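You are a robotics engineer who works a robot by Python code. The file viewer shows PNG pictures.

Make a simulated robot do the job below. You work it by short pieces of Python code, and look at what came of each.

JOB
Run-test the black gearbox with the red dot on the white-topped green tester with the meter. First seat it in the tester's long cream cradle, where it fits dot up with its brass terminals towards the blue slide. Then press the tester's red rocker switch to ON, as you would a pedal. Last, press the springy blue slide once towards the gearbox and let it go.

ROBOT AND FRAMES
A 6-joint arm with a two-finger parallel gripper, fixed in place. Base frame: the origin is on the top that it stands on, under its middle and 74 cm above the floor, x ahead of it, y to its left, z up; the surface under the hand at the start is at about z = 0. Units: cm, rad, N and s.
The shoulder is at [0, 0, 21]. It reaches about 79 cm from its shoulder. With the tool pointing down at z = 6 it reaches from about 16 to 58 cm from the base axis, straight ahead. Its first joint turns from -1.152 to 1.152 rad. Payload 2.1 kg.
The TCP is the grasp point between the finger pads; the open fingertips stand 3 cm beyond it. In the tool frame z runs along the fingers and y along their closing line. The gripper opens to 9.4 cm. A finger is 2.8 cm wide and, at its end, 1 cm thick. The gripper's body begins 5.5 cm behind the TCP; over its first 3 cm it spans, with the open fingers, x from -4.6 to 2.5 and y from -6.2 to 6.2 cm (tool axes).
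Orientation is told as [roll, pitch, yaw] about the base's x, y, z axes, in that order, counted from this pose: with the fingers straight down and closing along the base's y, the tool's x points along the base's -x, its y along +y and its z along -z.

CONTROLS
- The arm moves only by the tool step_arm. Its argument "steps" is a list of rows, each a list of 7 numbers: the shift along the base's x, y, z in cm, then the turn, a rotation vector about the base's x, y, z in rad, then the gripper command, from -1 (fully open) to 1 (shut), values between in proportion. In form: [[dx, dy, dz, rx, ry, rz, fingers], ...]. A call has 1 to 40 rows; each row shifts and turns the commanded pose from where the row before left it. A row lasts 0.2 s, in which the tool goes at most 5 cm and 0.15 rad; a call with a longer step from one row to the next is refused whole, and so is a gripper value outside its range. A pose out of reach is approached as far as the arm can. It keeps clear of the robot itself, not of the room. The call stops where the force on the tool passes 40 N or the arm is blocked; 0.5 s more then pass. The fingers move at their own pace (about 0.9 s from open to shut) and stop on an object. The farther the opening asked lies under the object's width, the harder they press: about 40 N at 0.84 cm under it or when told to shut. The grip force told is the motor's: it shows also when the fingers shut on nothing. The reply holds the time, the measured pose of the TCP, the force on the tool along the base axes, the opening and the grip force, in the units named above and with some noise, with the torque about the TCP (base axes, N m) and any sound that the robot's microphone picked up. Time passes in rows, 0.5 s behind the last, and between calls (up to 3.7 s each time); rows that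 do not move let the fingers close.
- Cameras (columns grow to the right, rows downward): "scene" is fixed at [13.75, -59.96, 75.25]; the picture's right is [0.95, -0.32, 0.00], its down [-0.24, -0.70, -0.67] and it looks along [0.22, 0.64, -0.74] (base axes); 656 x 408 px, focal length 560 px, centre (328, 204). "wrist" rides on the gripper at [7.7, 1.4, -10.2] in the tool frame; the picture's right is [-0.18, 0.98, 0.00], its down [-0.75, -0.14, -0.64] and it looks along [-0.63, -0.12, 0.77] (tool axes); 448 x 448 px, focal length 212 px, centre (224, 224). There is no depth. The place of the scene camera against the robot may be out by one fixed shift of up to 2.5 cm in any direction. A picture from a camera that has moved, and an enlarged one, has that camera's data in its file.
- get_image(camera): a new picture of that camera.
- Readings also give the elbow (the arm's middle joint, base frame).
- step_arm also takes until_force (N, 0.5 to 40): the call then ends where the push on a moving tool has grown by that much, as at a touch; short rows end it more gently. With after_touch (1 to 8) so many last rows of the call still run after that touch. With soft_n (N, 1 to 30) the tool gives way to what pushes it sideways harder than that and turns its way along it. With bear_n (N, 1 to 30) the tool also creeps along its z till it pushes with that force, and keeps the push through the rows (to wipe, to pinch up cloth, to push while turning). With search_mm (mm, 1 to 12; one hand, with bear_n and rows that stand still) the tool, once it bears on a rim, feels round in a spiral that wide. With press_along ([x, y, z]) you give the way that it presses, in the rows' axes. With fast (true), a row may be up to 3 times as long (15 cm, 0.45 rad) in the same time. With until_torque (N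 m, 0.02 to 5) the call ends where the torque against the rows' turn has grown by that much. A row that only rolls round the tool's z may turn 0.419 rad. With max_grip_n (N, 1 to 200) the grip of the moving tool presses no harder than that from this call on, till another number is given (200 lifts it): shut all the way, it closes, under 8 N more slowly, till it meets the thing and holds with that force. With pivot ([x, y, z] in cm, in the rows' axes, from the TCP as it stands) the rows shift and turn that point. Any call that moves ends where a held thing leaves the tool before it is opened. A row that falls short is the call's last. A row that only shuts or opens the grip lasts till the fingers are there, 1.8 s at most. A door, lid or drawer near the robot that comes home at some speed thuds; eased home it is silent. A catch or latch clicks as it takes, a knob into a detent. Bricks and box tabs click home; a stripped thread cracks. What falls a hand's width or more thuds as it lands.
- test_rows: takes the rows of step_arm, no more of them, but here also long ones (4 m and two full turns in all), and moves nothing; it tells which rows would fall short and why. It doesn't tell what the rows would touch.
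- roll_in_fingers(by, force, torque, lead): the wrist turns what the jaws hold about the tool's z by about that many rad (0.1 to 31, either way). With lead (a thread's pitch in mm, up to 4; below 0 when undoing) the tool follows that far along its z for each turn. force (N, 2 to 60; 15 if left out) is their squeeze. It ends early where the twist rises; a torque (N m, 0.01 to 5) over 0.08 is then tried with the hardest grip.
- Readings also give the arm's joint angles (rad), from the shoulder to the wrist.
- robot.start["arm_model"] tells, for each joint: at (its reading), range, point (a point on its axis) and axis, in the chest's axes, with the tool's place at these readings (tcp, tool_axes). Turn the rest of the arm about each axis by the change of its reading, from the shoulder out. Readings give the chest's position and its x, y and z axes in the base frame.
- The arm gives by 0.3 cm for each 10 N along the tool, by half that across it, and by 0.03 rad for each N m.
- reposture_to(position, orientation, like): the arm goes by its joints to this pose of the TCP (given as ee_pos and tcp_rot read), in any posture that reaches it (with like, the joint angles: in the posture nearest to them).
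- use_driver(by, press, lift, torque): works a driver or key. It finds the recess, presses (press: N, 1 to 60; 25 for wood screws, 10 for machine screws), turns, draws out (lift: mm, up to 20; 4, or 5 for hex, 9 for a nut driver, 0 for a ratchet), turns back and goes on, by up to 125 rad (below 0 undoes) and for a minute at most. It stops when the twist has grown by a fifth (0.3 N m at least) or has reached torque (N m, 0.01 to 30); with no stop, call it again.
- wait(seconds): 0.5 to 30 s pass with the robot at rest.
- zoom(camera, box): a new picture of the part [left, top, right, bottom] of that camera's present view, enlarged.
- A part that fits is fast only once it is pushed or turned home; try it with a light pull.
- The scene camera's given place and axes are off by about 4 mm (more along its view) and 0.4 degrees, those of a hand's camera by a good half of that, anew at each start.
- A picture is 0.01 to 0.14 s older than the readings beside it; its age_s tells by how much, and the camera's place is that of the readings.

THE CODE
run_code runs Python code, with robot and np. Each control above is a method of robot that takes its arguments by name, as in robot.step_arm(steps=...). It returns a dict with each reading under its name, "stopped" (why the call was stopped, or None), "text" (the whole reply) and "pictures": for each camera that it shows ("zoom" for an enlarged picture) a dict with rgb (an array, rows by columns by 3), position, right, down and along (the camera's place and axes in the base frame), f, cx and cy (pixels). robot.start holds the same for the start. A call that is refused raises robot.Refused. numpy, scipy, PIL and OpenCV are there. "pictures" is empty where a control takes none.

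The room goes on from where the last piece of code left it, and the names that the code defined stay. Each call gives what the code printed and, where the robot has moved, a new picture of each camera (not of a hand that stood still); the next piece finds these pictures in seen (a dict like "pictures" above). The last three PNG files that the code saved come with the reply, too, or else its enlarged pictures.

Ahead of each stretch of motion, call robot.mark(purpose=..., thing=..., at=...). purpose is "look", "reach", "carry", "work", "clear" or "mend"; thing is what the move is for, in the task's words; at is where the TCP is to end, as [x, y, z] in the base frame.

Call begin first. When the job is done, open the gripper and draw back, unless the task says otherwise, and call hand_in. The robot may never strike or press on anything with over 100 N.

Request:
begin()

```text
The code runs in /workdir/runs/start0.
time: 0.0
ee_pos: [33.42, -12.69, 32.25]
tcp_rot: [0.0, -0.002, 0.0]
contact_force: [0.2, -0.4, 0.3]
wrist_torque: [0.01, 0.03, 0.04]
gripper_width: 9.39
finger_force: 0.2
joint angles: [0.363, 0.059, 0.0, 1.332, -0.002, 1.569, -0.363]
elbow: [1.63, -0.53, 46.01]
chest position: [0.05, -0.03, 20.99]
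chest axes: [[1.0, 0.0, 0.0], [0.0, 1.0, 0.0], [0.0, 0.0, 1.0]]
at 0 s; pictures: scene, wrist
```

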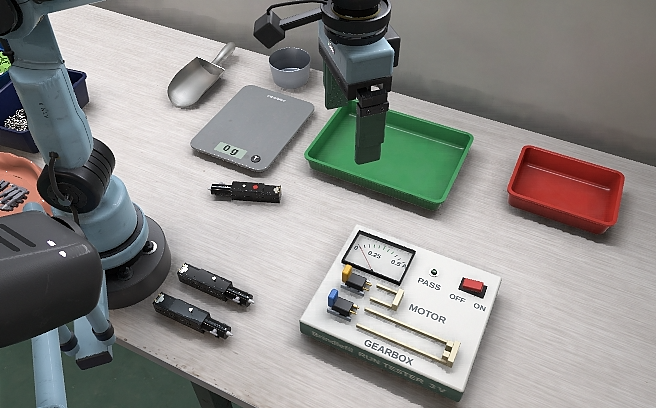

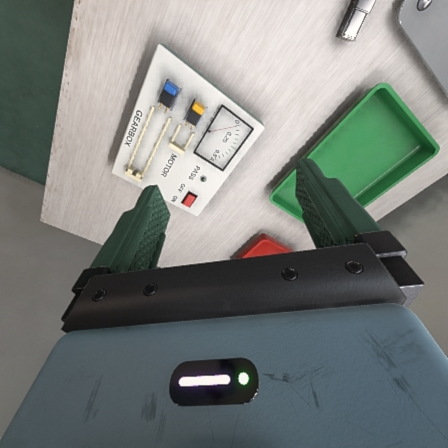

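```python
from PIL import Image
print(robot.start.keys())
print(robot.start['arm_model'])
for k,p in robot.start['pictures'].items():
    print(k,{a:b for a,b in p.items() if a!='rgb'})
def save(p,name):
    Image.fromarray(np.asarray(p['rgb']).astype(np.uint8)).save(name)
z1=robot.zoom(camera='scene',box=[195,160,305,228])['pictures']['zoom']
z2=robot.zoom(camera='scene',box=[290,220,510,408])['pictures']['zoom']
z3=robot.zoom(camera='scene',box=[140,255,270,345])['pictures']['zoom']
print({a:b for a,b in z1.items() if a!='rgb'}, z1['rgb'].shape)
save(z1,'z1.png');save(z2,'z2.png');save(z3,'z3.png')
```

```text
dict_keys(['stopped', 'text', 'time', 'ee_pos', 'tcp_rot', 'contact_force', 'wrist_torque', 'gripper_width', 'finger_force', 'joint angles', 'elbow', 'chest position', 'chest axes', 'pictures', 'arm_model'])
{'at': [0.36303, 0.05899, 0.0, 1.33081, -0.00087, 1.56905, -0.3625], 'range': [[-1.11701, 1.11701], [-0.90757, 1.46608], [0.0, 0.0], [0.48869, 2.9147], [-2.86234, 2.86234], [-2.00713, 2.00713], [-3.00197, 3.00197]], 'point': [[0.0, 0.0, -11.0], [0.0, 0.0, 0.0], [0.41, -0.16, 7.49], [1.38, -0.52, 24.96], [24.08, -9.15, 30.9], [33.43, -12.7, 30.9], [33.44, -12.71, 24.8]], 'axis': [[0.0, 0.0, -1.0], [0.0, 0.0, 0.0], [0.0, 0.0, 0.0], [0.0, 0.0, 0.0], [0.9348, -0.3552, 0.0], [0.3552, 0.9348, -0.0009], [0.0013, -0.0015, -1.0]], 'slides': [False, False, False, False, False, False, False], 'tcp': [33.45, -12.73, 11.3], 'tool_axes': [[-1.0, 0.0006, -0.0013], [0.0006, 1.0, -0.0015], [0.0013, -0.0015, -1.0]]}
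scene {'position': array([ 13.75, -59.96,  75.25]), 'right': array([ 0.9461, -0.3239,  0.    ]), 'down': array([-0.2401, -0.7013, -0.6712]), 'along': array([ 0.2174,  0.635 , -0.7413]), 'f': 560.5, 'cx': 328.0, 'cy': 204.0, 'age_s': 0.024}
wrist {'position': array([ 25.79, -11.14,  42.64]), 'right': array([ 1.847e-01,  9.828e-01, -3.000e-04]), 'down': array([ 0.753 , -0.1413,  0.6427]), 'along': array([ 0.6316, -0.119 , -0.7661]), 'f': 211.5, 'cx': 224.0, 'cy': 224.0, 'age_s': 0.021}
{'position': array([ 13.75, -59.96,  75.25]), 'right': array([ 0.9461, -0.3239,  0.    ]), 'down': array([-0.2401, -0.7013, -0.6712]), 'along': array([ 0.2174,  0.635 , -0.7413]), 'f': 3342.5, 'cx': 793.2, 'cy': 263.6, 'age_s': 0.024} (408, 656, 3)
at 0 s; pictures: z1.png, z2.png, z3.png
```

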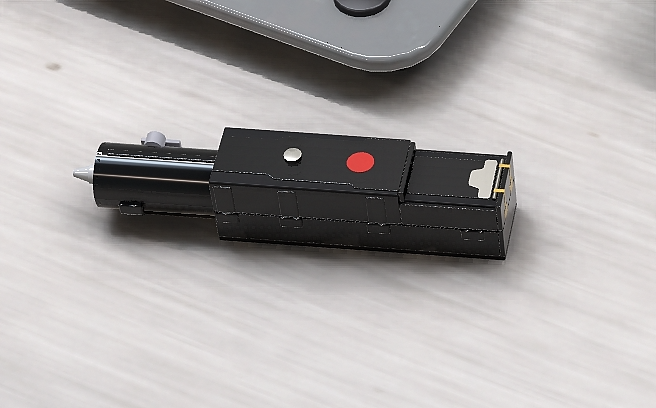

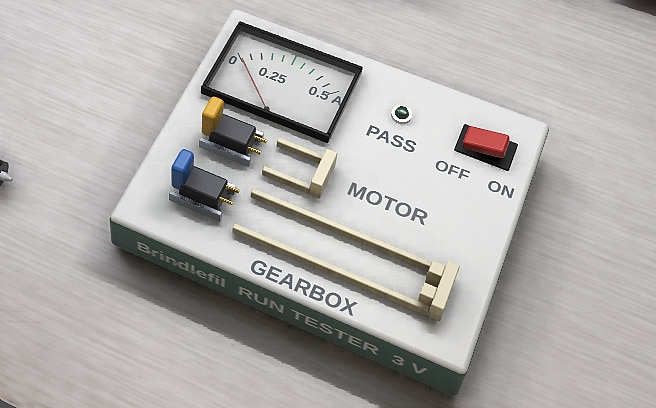

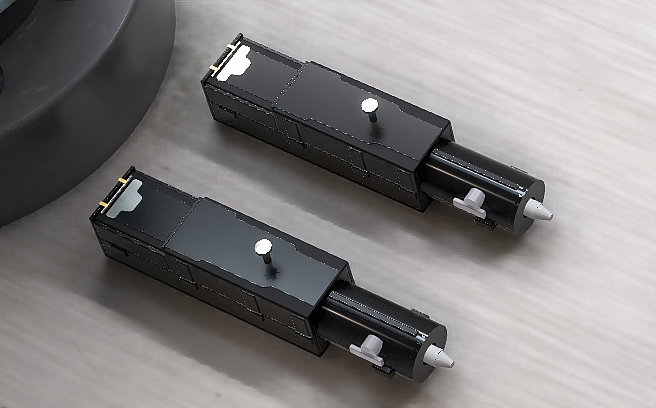

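```python
z4=robot.zoom(camera='scene',box=[315,260,425,328])['pictures']['zoom']
z5=robot.zoom(camera='scene',box=[375,310,485,378])['pictures']['zoom']
z6=robot.zoom(camera='scene',box=[415,255,525,323])['pictures']['zoom']
def save2(p,name,s=2):
    im=Image.fromarray(np.asarray(p['rgb']).astype(np.uint8))
    im=im.resize((im.width*s,im.height*s),Image.BICUBIC); im.save(name)
save2(z4,'z4.png');save2(z5,'z5.png');save2(z6,'z6.png')
```

```text
at 0 s; pictures: z4.png, z5.png, z6.png
```

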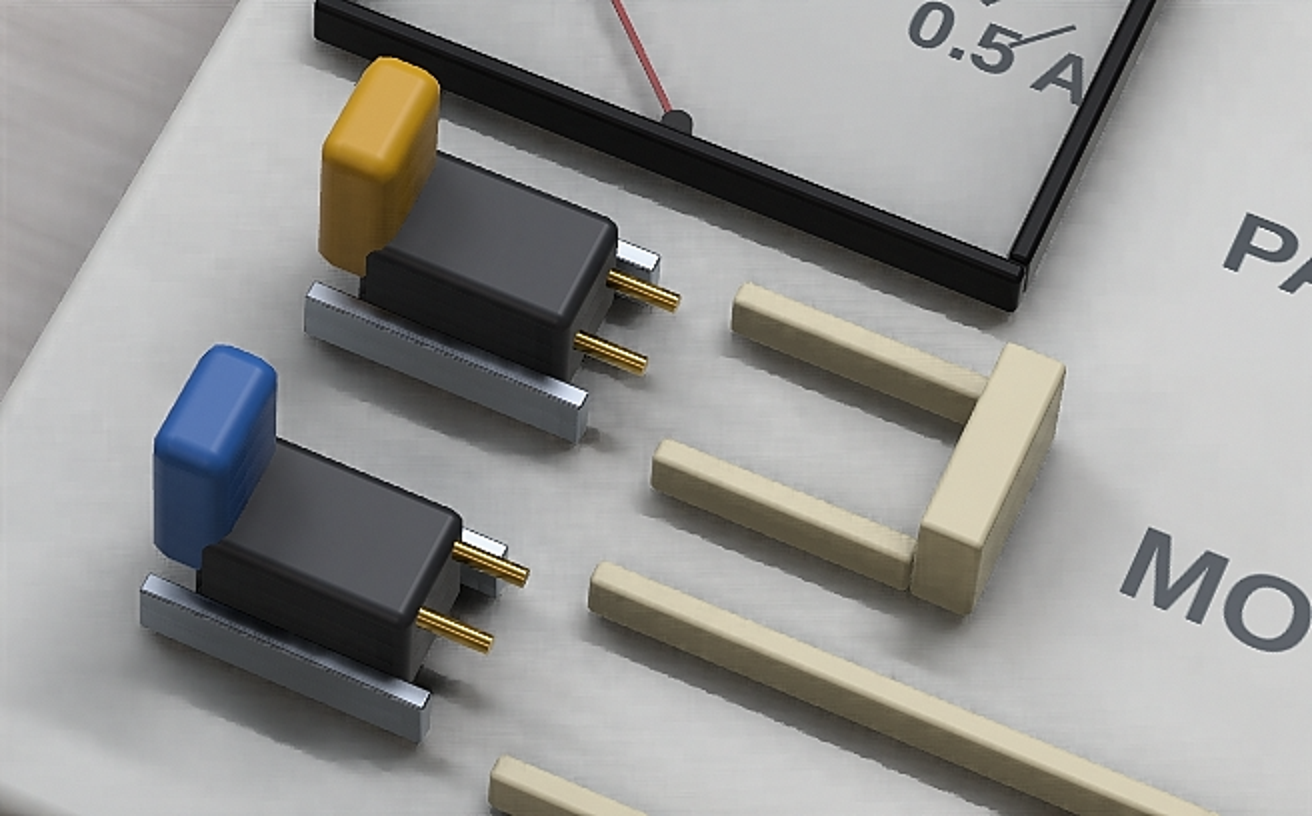

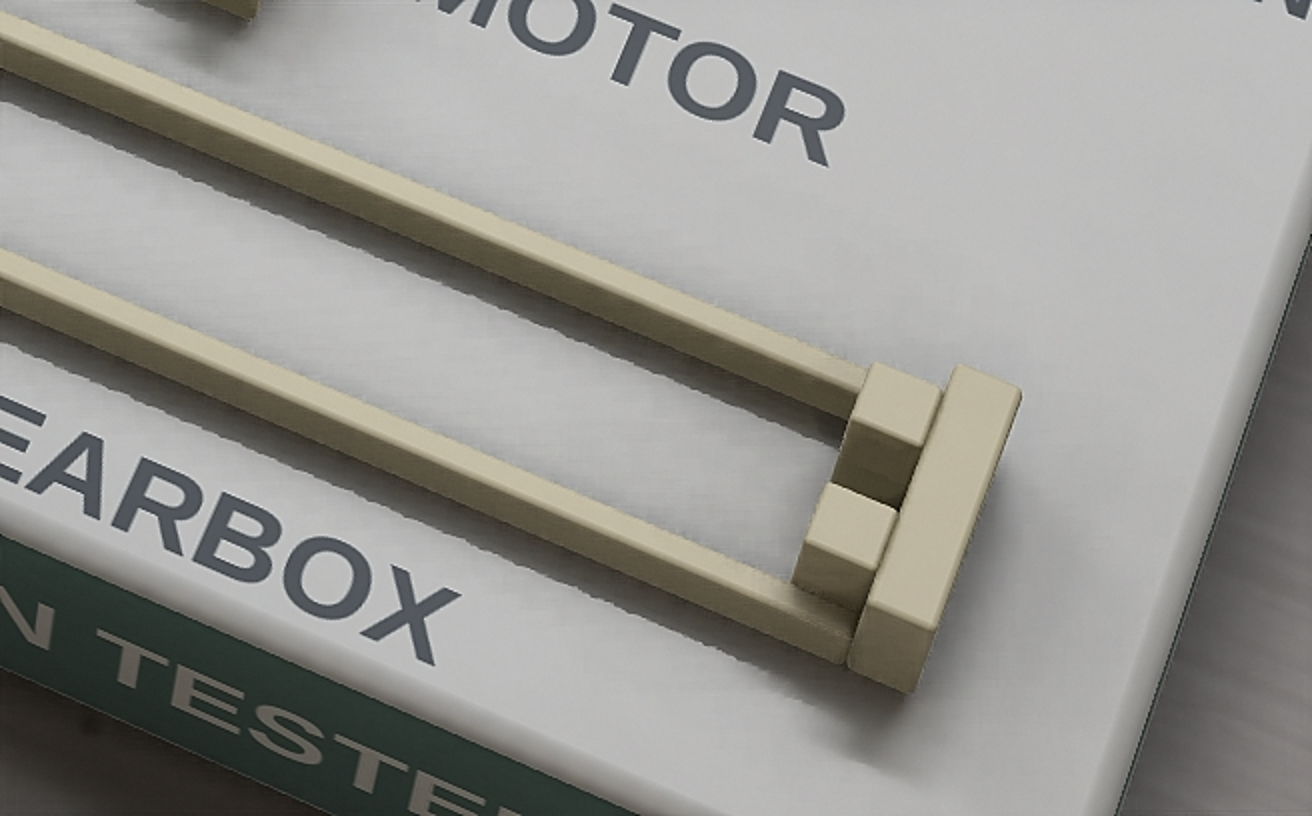

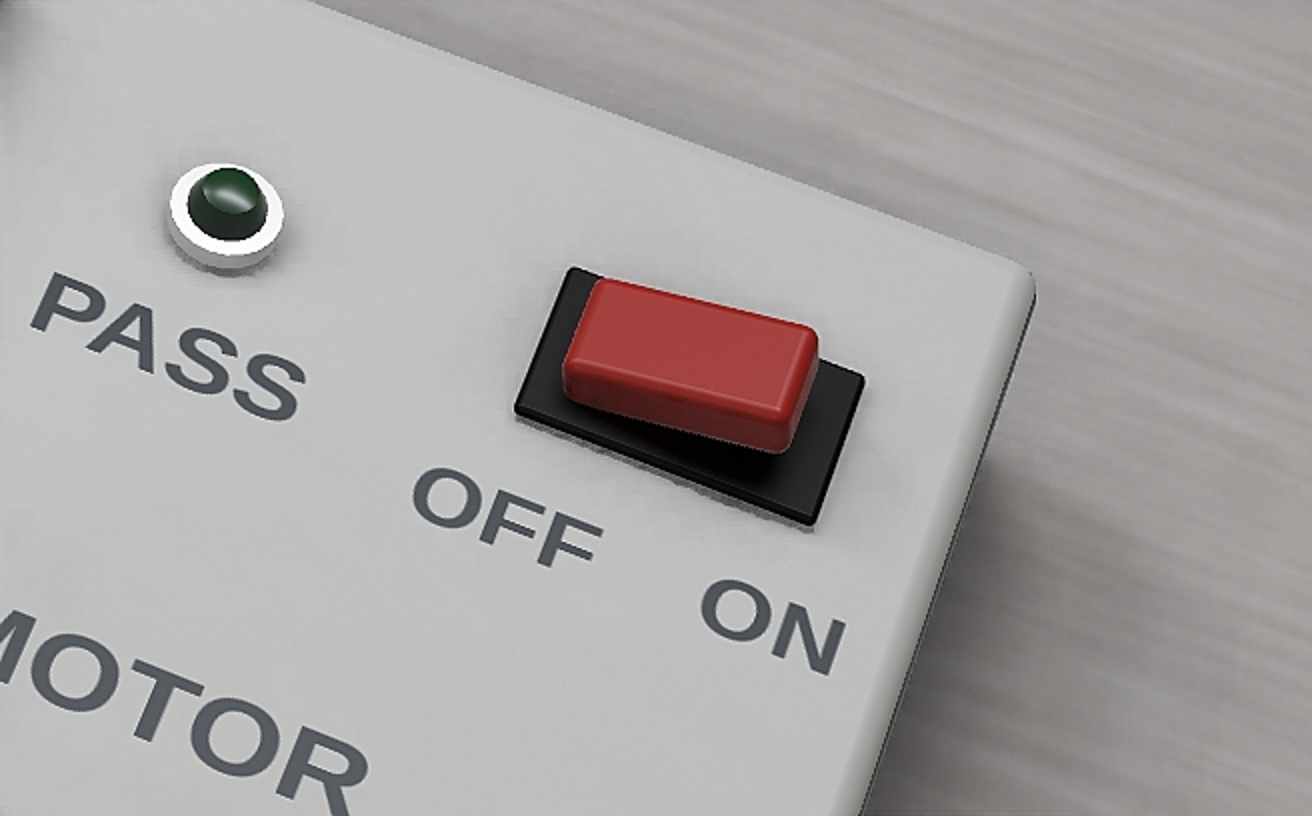

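```python
w1=robot.zoom(camera='wrist',box=[100,40,280,220])['pictures']['zoom']
w2=robot.zoom(camera='wrist',box=[110,70,225,185])['pictures']['zoom']
w3=robot.zoom(camera='wrist',box=[315,0,395,80])['pictures']['zoom']
save2(w1,'w1.png');save2(w2,'w2.png');save2(w3,'w3.png')
```

```text
at 0 s; pictures: w1.png, w2.png, w3.png
```

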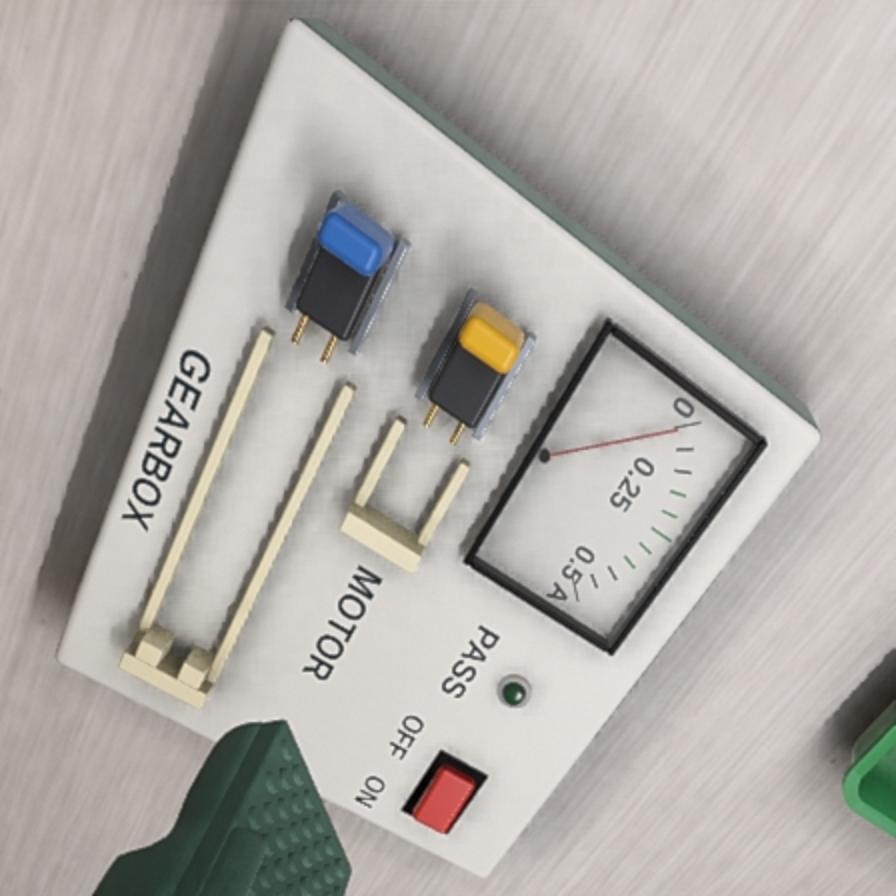

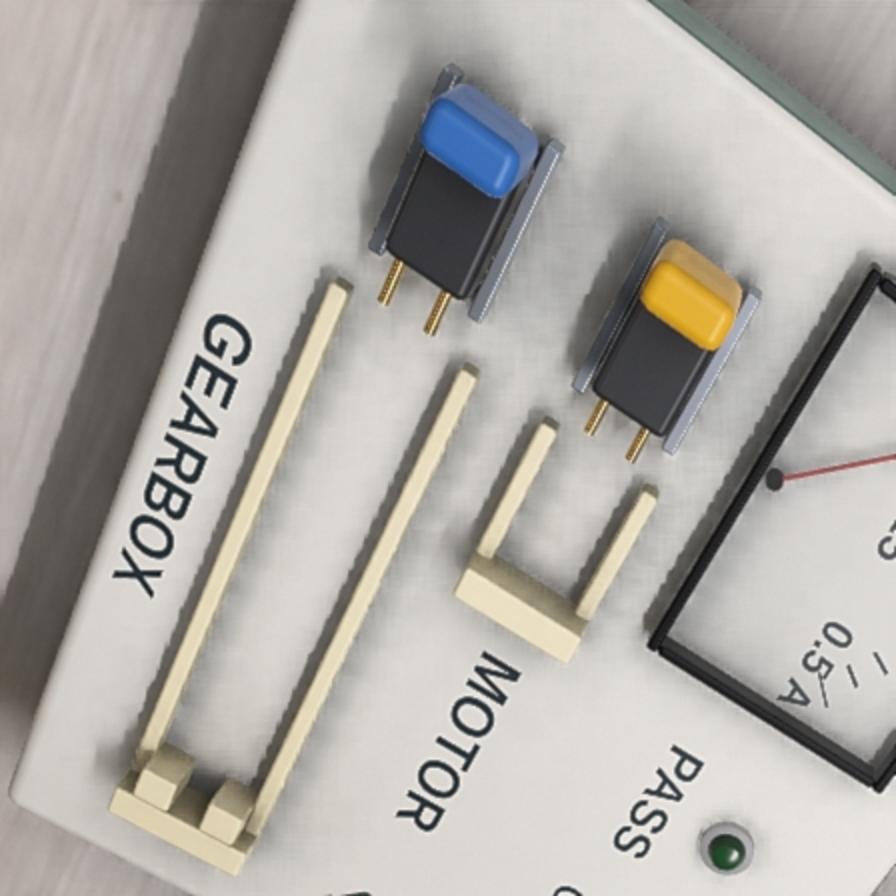

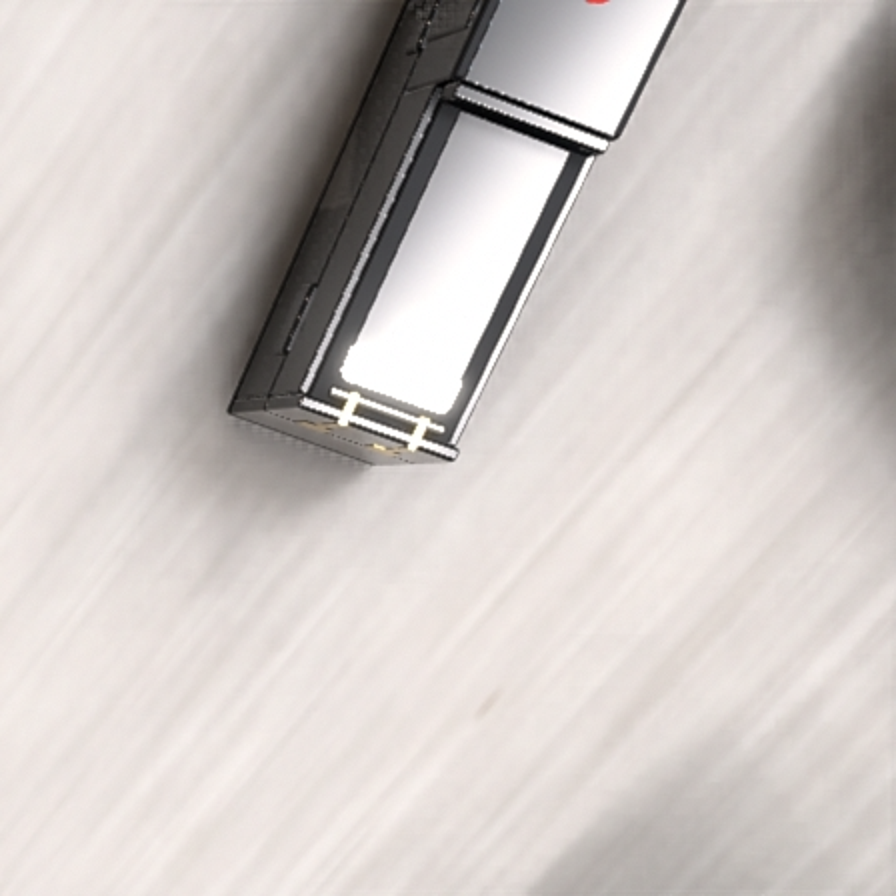

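```python
from scipy.spatial.transform import Rotation as Rot
from scipy.optimize import least_squares
import cv2
def ray(p,u,v,s=1):
    u=u/s; v=v/s
    d=np.array(p['along'])+np.array(p['right'])*(u-p['cx'])/p['f']+np.array(p['down'])*(v-p['cy'])/p['f']
    return np.array(p['position'],float), d/np.linalg.norm(d)
def onz(p,u,v,z,s=1,off=np.zeros(3)):
    o,d=ray(p,u,v,s); o=o+off
    return o+d*(z-o[2])/d[2]
def proj(p,X,s=1,off=np.zeros(3)):
    q=np.array(X)-np.array(p['position'])-off
    w=q@p['along']
    return np.array([(p['cx']+p['f']*(q@p['right'])/w)*s,(p['cy']+p['f']*(q@p['down'])/w)*s]).T
def tri(rays):
    A=np.zeros((3,3));b=np.zeros(3)
    for o,d in rays:
        M=np.eye(3)-np.outer(d,d);A+=M;b+=M@o
    X=np.linalg.solve(A,b)
    return X,[float(np.linalg.norm(np.cross(X-o,d))) for o,d in rays]
np.set_printoptions(precision=3,suppress=True)
z7=robot.zoom(camera='scene',box=[300,80,440,170])['pictures']['zoom']
save2(z7,'z7.png'); save2(z1,'z1.png')
w4=robot.zoom(camera='wrist',box=[100,100,360,360])['pictures']['zoom']
save2(w4,'w4.png')
tcp=np.array(robot.start['ee_pos'])
for sy in(-1,1):
    for yy in (4.7,5.7):
        X=tcp+[0,sy*yy,-3]
        print(sy,yy,proj(z7,X,2),proj(w4,X,2))
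```

```text
-1 4.7 [649.79  836.585] [209.546 336.317]
-1 5.7 [678.874 888.786] [166.237 343.458]
1 4.7 [401.695 391.293] [650.918 263.547]
1 5.7 [377.723 348.266] [701.857 255.149]
at 0 s; pictures: z7.png, z1.png, w4.png
```

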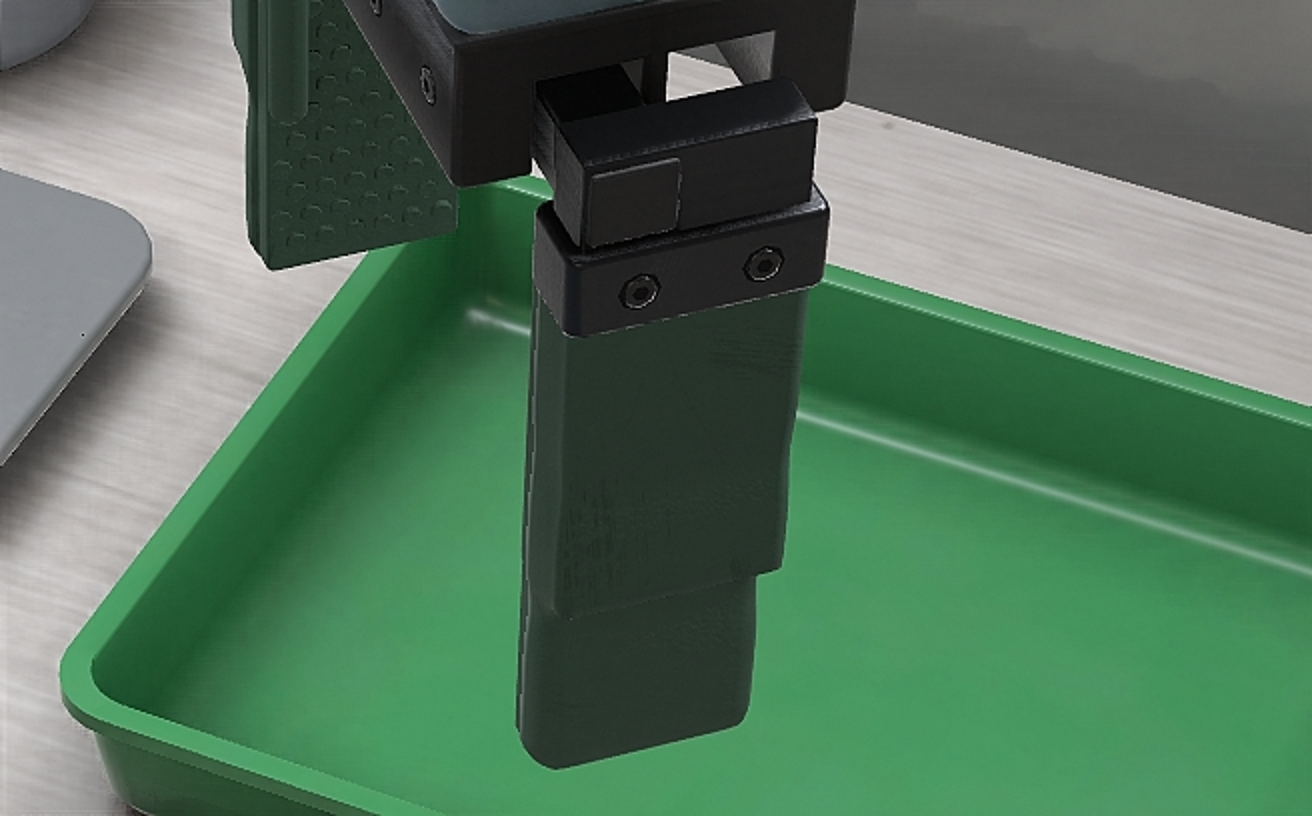

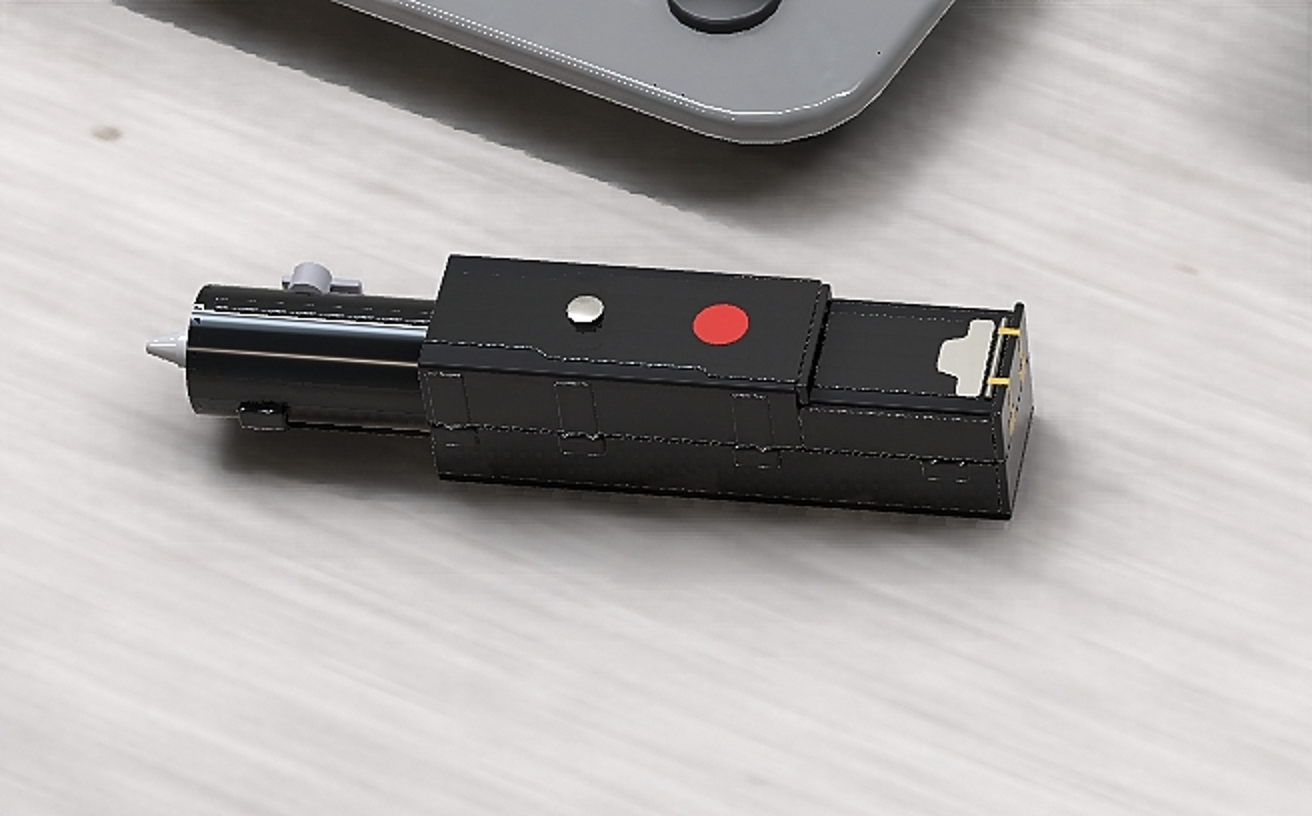

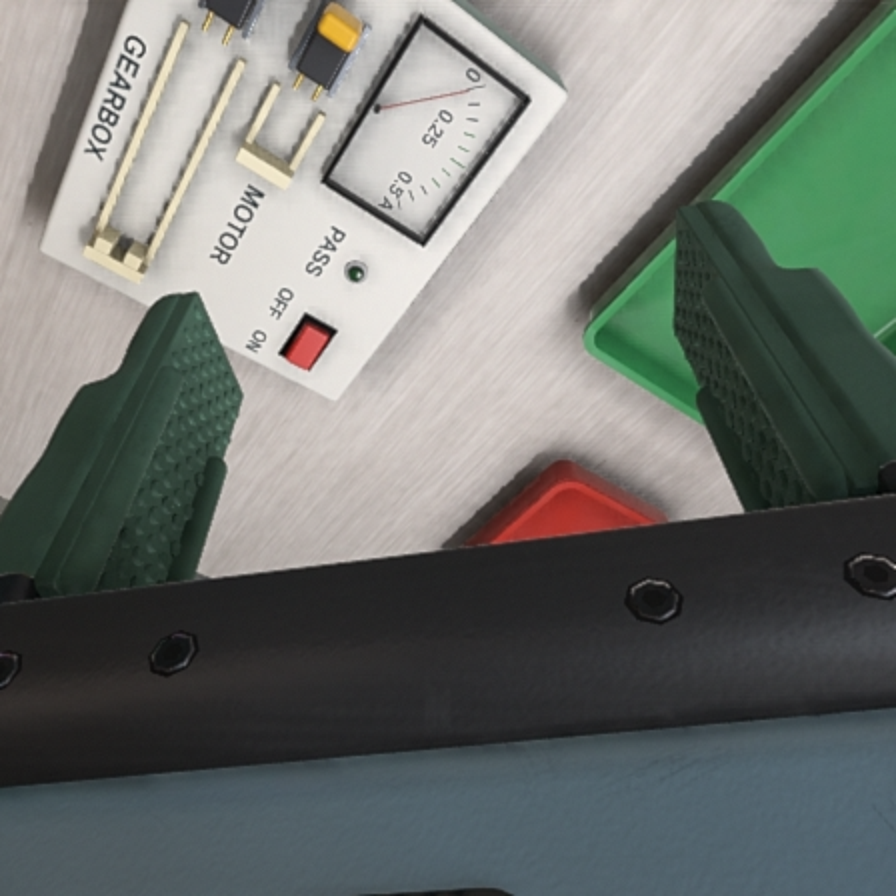

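```python
R0=np.diag([-1.,1,-1])
def toolR(rpy): return Rot.from_euler('xyz',rpy).as_matrix()@R0
pose0=(np.array(robot.start['ee_pos']),toolR(robot.start['tcp_rot']))
for w in (w1,w2,w3,w4): w['cam']='wrist'
for z in (z1,z2,z3,z4,z5,z6,z7): z['cam']='scene'
obs={ # name: [(pic,u,v,scale)]
'bpin_n':[(z4,490,645,2),(w2,384,302,2)],
'bpin_f':[(z4,525,576,2),(w2,429,331,2)],
'ypin_n':[(z4,644,366,2),(w2,590,432,2)],
'ypin_f':[(z4,677,302,2),(w2,631,459,2)],
'pivot':[(z4,677,122,2),(w2,774,479,2)],
'lamp':[(z6,228,197,2),(w2,727,851,2)],
'railf':[(z4,603,570,2),(w2,468,373,2)],
'railn':[(z4,503,764,2),(w2,340,286,2)],
'end_fr':[(z5,1022,392,2),(w2,238,874,2)],
'end_nr':[(z5,932,630,2),(w2,109,809,2)],
'mot_nr':[(z4,978,548,2),(w2,455,594,2)],
'mot_fr':[(z4,1066,366,2),(w2,567,662,2)],
'gb_tn':[(z1,1003,402,2),(w3,301,404,2)],
'gb_tf':[(z1,1024,303,2),(w3,457,459,2)],
'spot':[(z1,1186,269,2),(w3,487,705,2)],
'rb_nl':[(z6,514,409,2),(w1,443,751,2)],
'rb_fl':[(z6,570,266,2),(w1,488,777,2)],
'rb_nr':[(z6,815,520,2),(w1,402,810,2)],
'f1':[(z7,272,270,2),(w4,678,209,2)],
'f2':[(z7,457,229,2),(w4,675,330,2)],
'f3':[(z7,517,725,2),(w4,197,293,2)],
'f4':[(w4,243,397,2)],
}
known={'f1':tcp+[-1.4,4.7,-3],'f2':tcp+[1.4,4.7,-3],'f3':tcp+[-1.4,-4.7,-3],'f4':tcp+[1.4,-4.7,-3]}
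def corr(p,c):
    # c: 12 params; corrected camera
    q=dict(p); A=np.array([p['right'],p['down'],p['along']]).T
    if p['cam']=='scene':
        q['position']=np.array(p['position'])+c[0:3]; A2=A@Rot.from_rotvec(c[3:6]).as_matrix()
    else:
        q['position']=np.array(p['position'])+A@c[6:9]; A2=A@Rot.from_rotvec(c[9:12]).as_matrix()
    q['right'],q['down'],q['along']=A2.T
    return q
def BA(obs,known,zknown={},ksig=0.15,verbose=True):
    names=list(obs)
    X0=[]
    for n in names:
        X0.append(known[n] if n in known else tri([ray(*o) for o in obs[n]])[0])
    def res(x):
        c=x[:12];X=x[12:].reshape(-1,3);r=[]
        r+=list(c[0:3]/1.5)+list(c[3:6]/0.005)+list(c[6:9]/0.18)+list(c[9:12]/0.003)
        for n,Xi in zip(names,X):
            for (p,u,v,s) in obs[n]:
                q=corr(p,c); dist=np.linalg.norm(Xi-q['position'])
                sig=np.hypot(2.0,0.03*q['f']*s/dist if p['cam']=='wrist' else 0)
                r+=list((proj(q,Xi,s)-[u,v])/sig)
            if n in known: r+=list((Xi-known[n])/ksig)
            if n in zknown: r.append((Xi[2]-zknown[n][0])/zknown[n][1])
        return np.array(r)
    sol=least_squares(res,np.r_[np.zeros(12),np.ravel(X0)])
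    c=sol.x[:12];X=dict(zip(names,sol.x[12:].reshape(-1,3)))
    sd=np.sqrt(np.diag(np.linalg.inv(sol.jac.T@sol.jac)))
    if verbose:
        print('cost',sol.cost,'c',c,'\nsd',sd[:12])
        for i,n in enumerate(names): print(n,X[n],sd[12+3*i:15+3*i],[np.round(proj(corr(p,c),X[n],s)-[u,v],1).tolist() for p,u,v,s in obs[n]])
    return c,X
c,X=BA(obs,known,{'spot':(0,0.3)})
```

```text
cost 10.14927791232906 c [ 0.326 -0.498 -1.943 -0.001  0.     0.001 -0.297 -0.193  0.101  0.001
 -0.001 -0.   ] 
sd [0.272 0.496 0.371 0.003 0.003 0.003 0.081 0.082 0.132 0.003 0.003 0.003]
bpin_n [ 31.101 -22.924   5.054] [0.108 0.134 0.25 ] [[1.1, -0.3], [-0.2, -2.3]]
bpin_f [ 31.8   -22.214   5.1  ] [0.108 0.131 0.249] [[0.2, -0.1], [-0.0, -0.5]]
ypin_n [ 34.366 -19.654   4.603] [0.112 0.121 0.25 ] [[0.8, -0.3], [-0.2, -1.9]]
ypin_f [ 35.077 -18.94    4.631] [0.113 0.119 0.249] [[0.3, -0.1], [-0.1, -0.7]]
pivot [ 36.266 -16.057   4.021] [0.117 0.115 0.25 ] [[-0.5, 0.2], [0.2, 1.3]]
lamp [ 45.018 -19.345   4.051] [0.166 0.127 0.262] [[-0.9, 0.6], [0.6, 2.6]]
railf [ 32.919 -21.954   4.234] [0.111 0.131 0.255] [[-1.0, 0.3], [0.2, 2.3]]
railn [ 30.861 -23.995   4.207] [0.11  0.14  0.258] [[-1.1, 0.3], [0.2, 2.5]]
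end_fr [ 42.826 -31.57    4.94 ] [0.158 0.189 0.27 ] [[0.0, -0.0], [-0.0, -0.1]]
end_nr [ 40.488 -33.862   5.045] [0.146 0.205 0.272] [[0.3, -0.1], [-0.2, -0.8]]
mot_nr [ 37.009 -23.584   5.077] [0.121 0.138 0.253] [[0.4, -0.2], [-0.2, -1.2]]
mot_fr [ 39.033 -21.588   5.068] [0.129 0.13  0.252] [[-0.2, 0.1], [0.1, 0.6]]
gb_tn [27.591  5.051  2.592] [0.124 0.189 0.26 ] [[-1.2, 0.0], [-0.2, 1.3]]
gb_tf [28.527  7.29   2.151] [0.127 0.209 0.275] [[-0.1, 0.0], [-0.0, 0.1]]
spot [31.547  9.285 -0.061] [0.133 0.213 0.269] [[1.6, -0.3], [-0.1, -1.9]]
rb_nl [ 47.177 -23.088   3.577] [0.188 0.15  0.284] [[0.4, -0.3], [-0.5, -1.9]]
rb_fl [ 48.758 -21.506   3.749] [0.2   0.145 0.283] [[0.1, -0.1], [-0.1, -0.5]]
rb_nr [ 49.857 -25.746   3.626] [0.21  0.163 0.29 ] [[-0.2, 0.1], [0.2, 0.7]]
f1 [32.077 -7.865 29.311] [0.079 0.089 0.093] [[-0.3, 0.2], [-0.5, 0.5]]
f2 [34.802 -7.841 29.305] [0.083 0.09  0.091] [[-0.2, 0.3], [-0.4, 0.6]]
f3 [ 32.065 -17.424  29.284] [0.078 0.09  0.091] [[0.5, -0.3], [-0.2, -1.7]]
f4 [ 34.827 -17.432  29.274] [0.106 0.097 0.128] [[0.2, -0.2]]
at 0 s; pictures: none, as the robot has not moved
```

```python
Z1=corr(z1,c)
pb1=onz(Z1,441,479,0,2); pb2=onz(Z1,1010,519,0,2); pb3=onz(Z1,1033,412,0,2)
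print('gb bottom',pb1,pb2,pb3,'len',np.linalg.norm(pb2-pb1),'w',np.linalg.norm(pb3-pb2),'yaw',np.degrees(np.arctan2(*(pb2-pb1)[[1,0]])))
def height(p,base,u,v,s):
    zs=np.linspace(base[2],base[2]+6,601)
    e=[np.linalg.norm(proj(p,[base[0],base[1],z],s)-[u,v]) for z in zs]
    return zs[np.argmin(e)],min(e)
print('h end',height(Z1,pb2,1002,404,2),'h front',height(Z1,pb1,420,362,2),'h far',height(Z1,pb3,1024,303,2))
for nm,uv,z in [('top fl',(449,255),2.7),('top fr',(822,280),2.7),('top nl',(420,360),2.7),('top nr',(797,388),2.7),('dot',(720,324),2.7),('pin',(585,309),3.0),('tip',(147,348),1.3),('cyl',(186,350),1.3)]:
    print(nm,onz(Z1,*uv,z,2))
a=np.radians(-45);ex=np.array([np.cos(a),np.sin(a),0]);ey=np.array([-np.sin(a),np.cos(a),0])
O=(X['railf']+X['railn'])/2;O[2]=0
def tf(P): return np.array([(P-O)@ex,(P-O)@ey,P[2]])
for n in X: print(n,tf(X[n]))
Z4,Z5,Z6=corr(z4,c),corr(z5,c),corr(z6,c)
top=onz(Z5,932,630,5.0,2)
for z in (3.4,3.5,3.6,3.7): print(z,proj(Z5,[top[0],top[1],z],2),'vs',(914,695))
```

```text
gb bottom [19.773  8.645  0.   ] [27.561  5.117  0.   ] [28.474  7.096  0.   ] len 8.549733584646253 w 2.1784124032601926 yaw -24.365285732189033
h end (np.float64(2.49), np.float64(2.994988246939292)) h front (np.float64(2.5300000000000002), np.float64(1.068148829863687)) h far (np.float64(2.36), np.float64(0.8441871917757641))
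top fl [20.646 10.476  2.7  ]
top fr [25.73   8.183  2.7  ]
top nl [19.783  8.51   2.7  ]
top nr [24.835  6.18   2.7  ]
dot [24.091  7.797  2.7  ]
pin [22.258  8.444  3.   ]
tip [16.107 11.441  1.3  ]
cyl [16.648 11.212  1.3  ]
bpin_n [-0.593 -0.523  5.054]
bpin_f [-0.601  0.474  5.1  ]
ypin_n [-0.597  4.099  4.603]
ypin_f [-0.599  5.106  4.631]
pivot [-1.797  7.985  4.021]
lamp [ 6.716 11.85   4.051]
railf [0.006 1.449 4.234]
railn [-0.006 -1.449  4.207]
end_fr [13.811  1.655  4.94 ]
end_nr [13.779 -1.619  5.045]
mot_nr [4.051 3.189 5.077]
mot_fr [4.07  6.031 5.068]
gb_tn [-22.856  16.777   2.592]
gb_tf [-23.779  19.022   2.151]
spot [-23.053  22.568  -0.061]
rb_nl [10.889 10.729  3.577]
rb_fl [10.889 12.965  3.749]
rb_nr [14.664 10.745  3.626]
f1 [-10.551  10.816  29.311]
f2 [-8.641 12.76  29.305]
f3 [-3.801  4.048 29.284]
f4 [-1.842  5.995 29.274]
3.4 [908.271 696.257] vs (914, 695)
3.5 [909.732 692.187] vs (914, 695)
3.6 [911.197 688.109] vs (914, 695)
3.7 [912.664 684.023] vs (914, 695)
at 0 s; pictures: none, as the robot has not moved
```

```python
def gcmd(w): return float(np.clip(1-2*w/9.4,-1,1))
def ease(n,ramp=0.25):
    t=(np.arange(n)+0.5)/n
    v=np.minimum(1,np.minimum(t,1-t)/ramp); s=np.r_[0,np.cumsum(v)]
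    return s/s[-1]
def rows_from(P,Y,W):
    P=np.array(P);return [[*map(float,P[i+1]-P[i]),0.,0.,float(Y[i+1]-Y[i]),gcmd(W[i+1])] for i in range(len(P)-1)]
def show(r):
    print({k:r[k] for k in ('stopped','time','ee_pos','tcp_rot','contact_force','wrist_torque','gripper_width','finger_force','joint angles')})
gy=np.radians(-24.37); gu=np.array([np.cos(gy),np.sin(gy),0]); gn=np.array([-gu[1],gu[0],0])
G=pb2+1.1*gn-5.8*gu; print('grasp',G)
p0=np.array(robot.start['ee_pos']); p1=G+[0,0,10.]; y1=gy+np.pi
s=ease(24,0.2)
sz=s**1.6
P=np.c_[p0[0]+(p1[0]-p0[0])*s,p0[1]+(p1[1]-p0[1])*s,p0[2]+(p1[2]-p0[2])*sz]
rows=rows_from(P,y1*s,9.4+(5-9.4)*np.minimum(1,s*2))
print(np.abs(np.array(rows)).max(0))
t=robot.test_rows(steps=rows+[[0,0,-6,0,0,0,0],[0,0,10,0,0,0,0],[6.5,-17.5,0,0,0,-1.75,0],[6.5,-17.5,0,0,0,-1.75,0],[0,0,-6.5,0,0,0,0]])
print(t['text'])
```

```text
grasp [22.732  8.513  0.   ]
[0.556 1.104 1.667 0.    0.    0.141 0.99 ]
every row is in reach
at 0 s; pictures: scene, wrist
```

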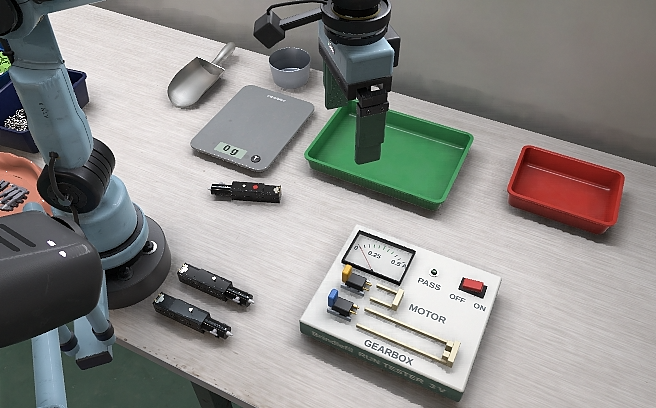

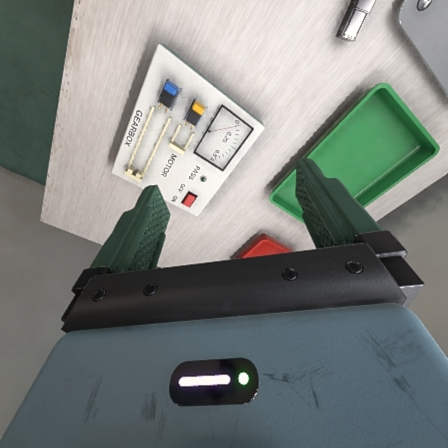

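```python
robot.mark(purpose='reach',thing='black gearbox with the red dot',at=[float(G[0]),float(G[1]),4.1])
r=robot.step_arm(steps=rows); show(r); r_h=r
w5=robot.zoom(camera='wrist',box=[130,10,330,210])['pictures']['zoom'];w5['cam']='wrist'
z8=robot.zoom(camera='scene',box=[180,130,310,211])['pictures']['zoom'];z8['cam']='scene'
save2(w5,'w5.png');save2(z8,'z8.png')
```

```text
{'stopped': None, 'time': 5.2, 'ee_pos': [22.75, 8.41, 10.11], 'tcp_rot': [0.001, -0.005, 2.717], 'contact_force': [-0.1, -0.4, 0.2], 'wrist_torque': [0.0, 0.0, -0.01], 'gripper_width': 4.96, 'finger_force': 0.0, 'joint angles': [-0.351, -0.204, 0.0, 2.253, 0.003, 1.576, -2.365]}
at 5 s; pictures: scene, wrist, w5.png, z8.png
```

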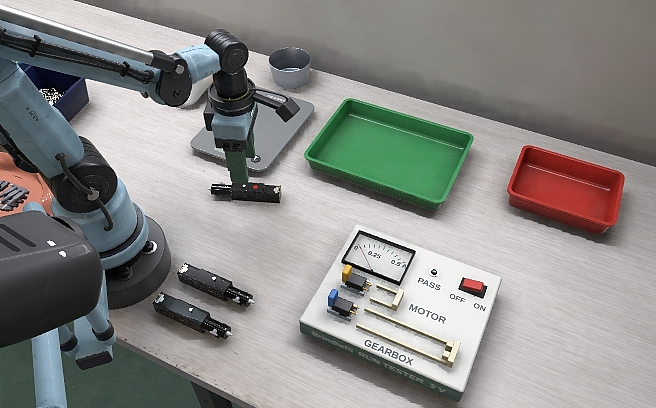

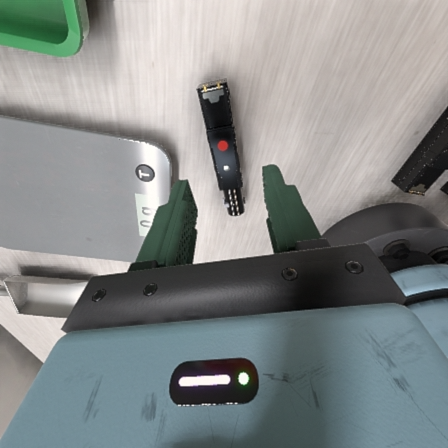

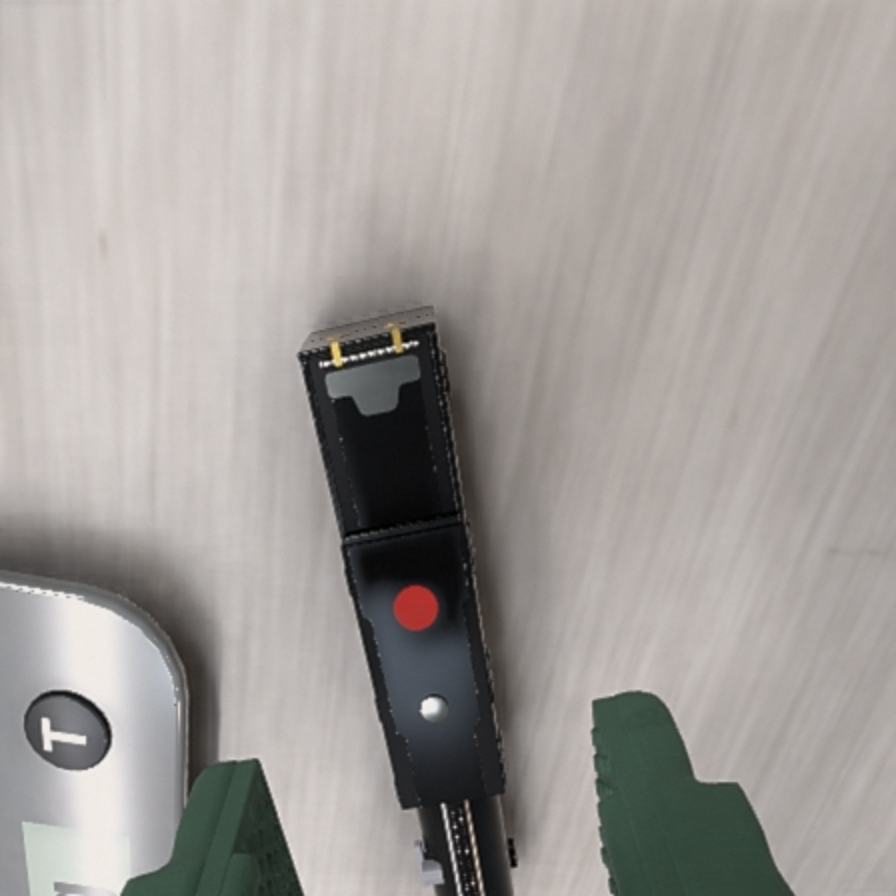

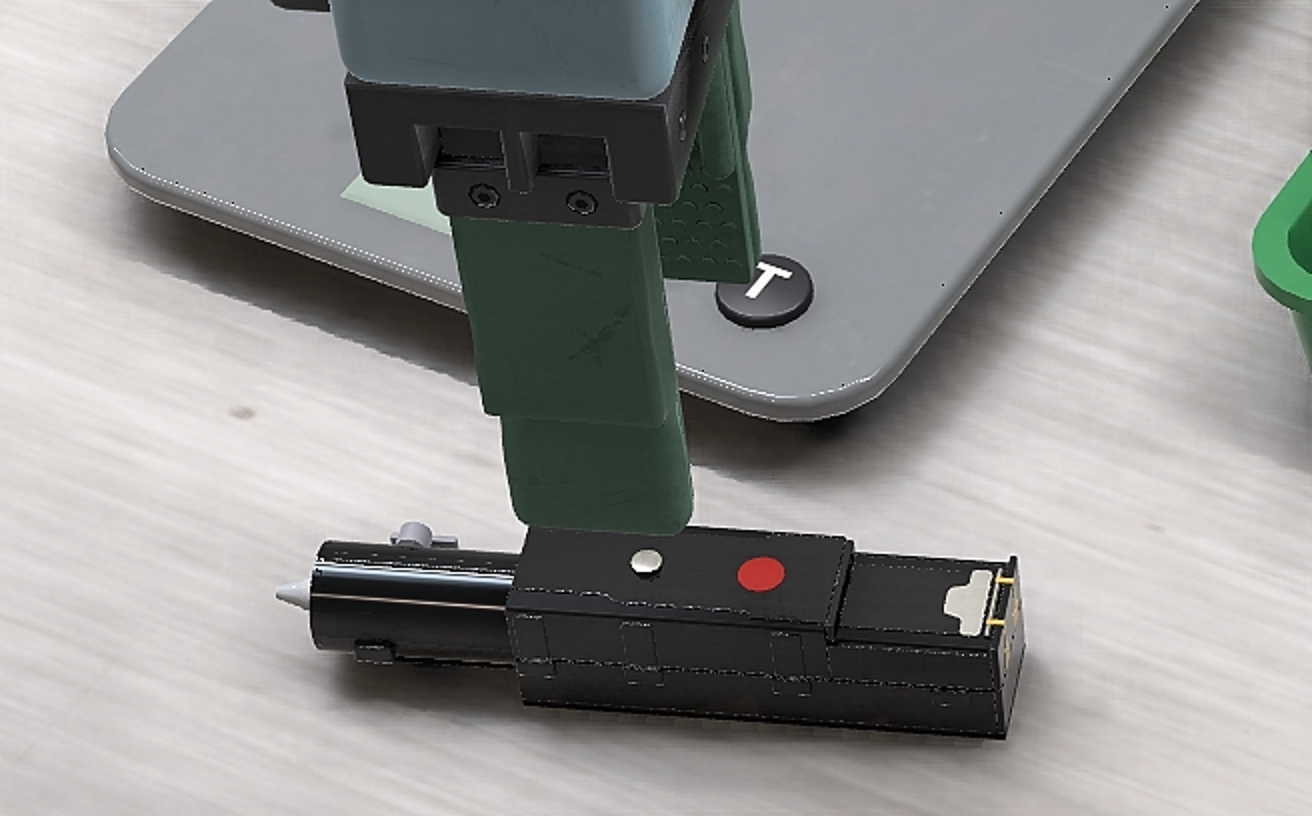

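```python
obs['dot']=[(z1,720.5,324,2),(w5,416,607.5,2)]
obs['pin']=[(z1,585,309,2),(w5,433.5,708.5,2)]
obs['spot'].append((w5,103,243,2))
obs['gb_tn']=[(z1,1001,402,2),(w3,301,404,2),(w5,436,323,2)]
obs['gb_tf'].append((w5,298,352,2))
obs['gb_bn']=[(z1,1010,519,2),(w3,228,413,2),(w5,433,306,2)]
obs['gb_bf']=[(z1,1033,412,2),(w3,375,464,2),(w5,311,333,2)]
obs['gb_fl']=[(z1,449,255,2),(w5,401,809,2)]
obs['gb_nl']=[(z1,420,358,2),(w5,503,793,2)]
obs['gb_fr']=[(z1,822,280,2),(w5,343,543,2),(w3,617,138,2)]
Rh=toolR(r_h['tcp_rot']);th=np.array(r_h['ee_pos'])
obs['f5']=[(z8,750,283,2),(w5,258,759,2)];known['f5']=th+Rh@[1.4,-2.48,3]
obs['f6']=[(w5,593,701,2)];known['f6']=th+Rh@[1.4,2.48,3]
c,X=BA(obs,known,{'spot':(0,0.3),'gb_bn':(0,0.3),'gb_bf':(0,0.3)})
print(w5['position'], Rh.T@(w5['position']-th))
```

```text
cost 14.948820190517525 c [ 0.384 -0.17  -2.038 -0.003  0.002  0.    -0.242 -0.165  0.145 -0.001
 -0.002 -0.001] 
sd [0.239 0.382 0.259 0.003 0.002 0.002 0.064 0.068 0.086 0.002 0.002 0.002]
bpin_n [ 31.175 -22.897   5.187] [0.062 0.084 0.175] [[1.0, -0.3], [-0.2, -2.1]]
bpin_f [ 31.872 -22.189   5.231] [0.062 0.081 0.174] [[0.1, -0.0], [-0.0, -0.3]]
ypin_n [ 34.431 -19.64    4.73 ] [0.068 0.074 0.173] [[0.8, -0.3], [-0.2, -1.8]]
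ypin_f [ 35.139 -18.929   4.756] [0.07  0.072 0.172] [[0.3, -0.1], [-0.1, -0.6]]
pivot [ 36.327 -16.057   4.14 ] [0.073 0.066 0.172] [[-0.6, 0.2], [0.2, 1.4]]
lamp [ 45.042 -19.337   4.187] [0.124 0.087 0.184] [[-0.8, 0.5], [0.6, 2.5]]
railf [ 32.988 -21.932   4.368] [0.066 0.081 0.177] [[-1.1, 0.4], [0.2, 2.5]]
railn [ 30.936 -23.964   4.346] [0.064 0.089 0.18 ] [[-1.2, 0.3], [0.2, 2.7]]
end_fr [ 42.848 -31.513   5.102] [0.12  0.138 0.192] [[0.1, -0.0], [-0.0, -0.2]]
end_nr [ 40.517 -33.795   5.21 ] [0.112 0.148 0.193] [[0.3, -0.2], [-0.2, -0.9]]
mot_nr [ 37.06  -23.556   5.215] [0.083 0.092 0.178] [[0.4, -0.2], [-0.2, -1.2]]
mot_fr [ 39.077 -21.568   5.202] [0.091 0.086 0.177] [[-0.2, 0.1], [0.1, 0.6]]
gb_tn [27.703  5.093  2.515] [0.032 0.048 0.11 ] [[-0.8, 1.1], [2.9, 1.3], [1.7, -1.3]]
gb_tf [28.626  7.204  2.23 ] [0.036 0.059 0.12 ] [[-0.8, -0.5], [-1.6, 0.8], [-0.8, 1.1]]
spot [31.662  9.275 -0.088] [0.044 0.069 0.132] [[1.1, 0.0], [0.8, -1.3], [0.5, -0.6]]
rb_nl [ 47.189 -23.068   3.726] [0.145 0.112 0.209] [[0.5, -0.3], [-0.5, -2.1]]
rb_fl [ 48.765 -21.493   3.894] [0.155 0.11  0.209] [[0.1, -0.1], [-0.2, -0.6]]
rb_nr [ 49.856 -25.717   3.784] [0.163 0.125 0.214] [[-0.1, 0.1], [0.2, 0.6]]
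f1 [32.133 -7.852 29.314] [0.057 0.065 0.089] [[-0.4, 0.1], [-0.8, 0.2]]
f2 [34.847 -7.831 29.314] [0.066 0.067 0.087] [[-0.1, 0.1], [-0.7, 0.1]]
f3 [ 32.11  -17.385  29.318] [0.057 0.067 0.083] [[0.5, -0.3], [-0.3, -1.9]]
f4 [ 34.875 -17.404  29.295] [0.099 0.083 0.124] [[0.0, -0.4]]
dot [24.26   7.935  2.528] [0.044 0.069 0.117] [[0.2, 0.1], [0.0, 0.3]]
pin [22.446  8.789  2.615] [0.049 0.073 0.116] [[0.2, 0.1], [-0.0, 0.4]]
gb_bn [27.707  5.161 -0.055] [0.034 0.048 0.114] [[0.4, -0.3], [-0.2, -1.5], [-0.7, -1.2]]
gb_bf [28.627  7.211 -0.128] [0.037 0.057 0.121] [[-0.2, -0.7], [-1.4, -0.9], [-1.1, -0.4]]
gb_fl [20.826 10.76   2.374] [0.056 0.083 0.12 ] [[0.1, 0.1], [-0.0, 0.4]]
gb_nl [19.958  8.699  2.511] [0.056 0.072 0.113] [[0.2, 0.2], [-0.1, 0.7]]
gb_fr [25.9    8.38   2.468] [0.037 0.063 0.12 ] [[0.1, 0.1], [0.0, 2.8], [-0.7, 1.0]]
f5 [25.098 10.274  7.094] [0.046 0.073 0.095] [[-0.0, -0.4], [1.4, -0.7]]
f6 [22.991  5.613  7.108] [0.083 0.056 0.136] [[0.2, -0.1]]
[29.3   4.   20.44] [  7.733   1.331 -10.367]
at 5 s; pictures: none, as the robot has not moved
```

```python
E=(X['gb_tn']+X['gb_tf']+X['gb_bn']+X['gb_bf'])/4; F=(X['gb_fl']+X['gb_nl'])/2
gu=(E-F);gu[2]=0;gu/=np.linalg.norm(gu); gy=np.arctan2(gu[1],gu[0])
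G=E-5.8*gu;G[2]=4.0;print(G,np.degrees(gy))
cmd=p1.copy();cy=y1
s=ease(6,0.35)
P=np.c_[cmd[0]+(G[0]-cmd[0])*np.minimum(1,2*s),cmd[1]+(G[1]+0.04-cmd[1])*np.minimum(1,2*s),cmd[2]+(G[2]-0.05-cmd[2])*s]
rows=rows_from(P,cy+(gy+np.pi-cy)*s,5+(4.0-5)*s)
robot.mark(purpose='reach',thing='black gearbox with the red dot',at=G.tolist())
r=robot.step_arm(steps=rows+[[0,0,0,0,0,0,1]],max_grip_n=25);show(r);r_g=r
cmd=P[-1].copy();cy=gy+np.pi
w6=robot.zoom(camera='wrist',box=[120,50,330,260])['pictures']['zoom'];w6['cam']='wrist'
z9=robot.zoom(camera='scene',box=[195,160,305,228])['pictures']['zoom'];z9['cam']='scene'
save2(w6,'w6.png');save2(z9,'z9.png')
```

```text
[22.893  8.584  4.   ] -24.621323986247777
{'stopped': None, 'time': 8.1, 'ee_pos': [22.9, 8.33, 4.06], 'tcp_rot': [-0.001, -0.003, 2.715], 'contact_force': [0.0, 0.9, 1.1], 'wrist_torque': [0.0, 0.01, 0.0], 'gripper_width': 2.2, 'finger_force': 23.5, 'joint angles': [-0.351, 0.117, 0.0, 2.662, 0.002, 1.574, -2.363]}
at 8 s; pictures: scene, wrist, w6.png, z9.png
```

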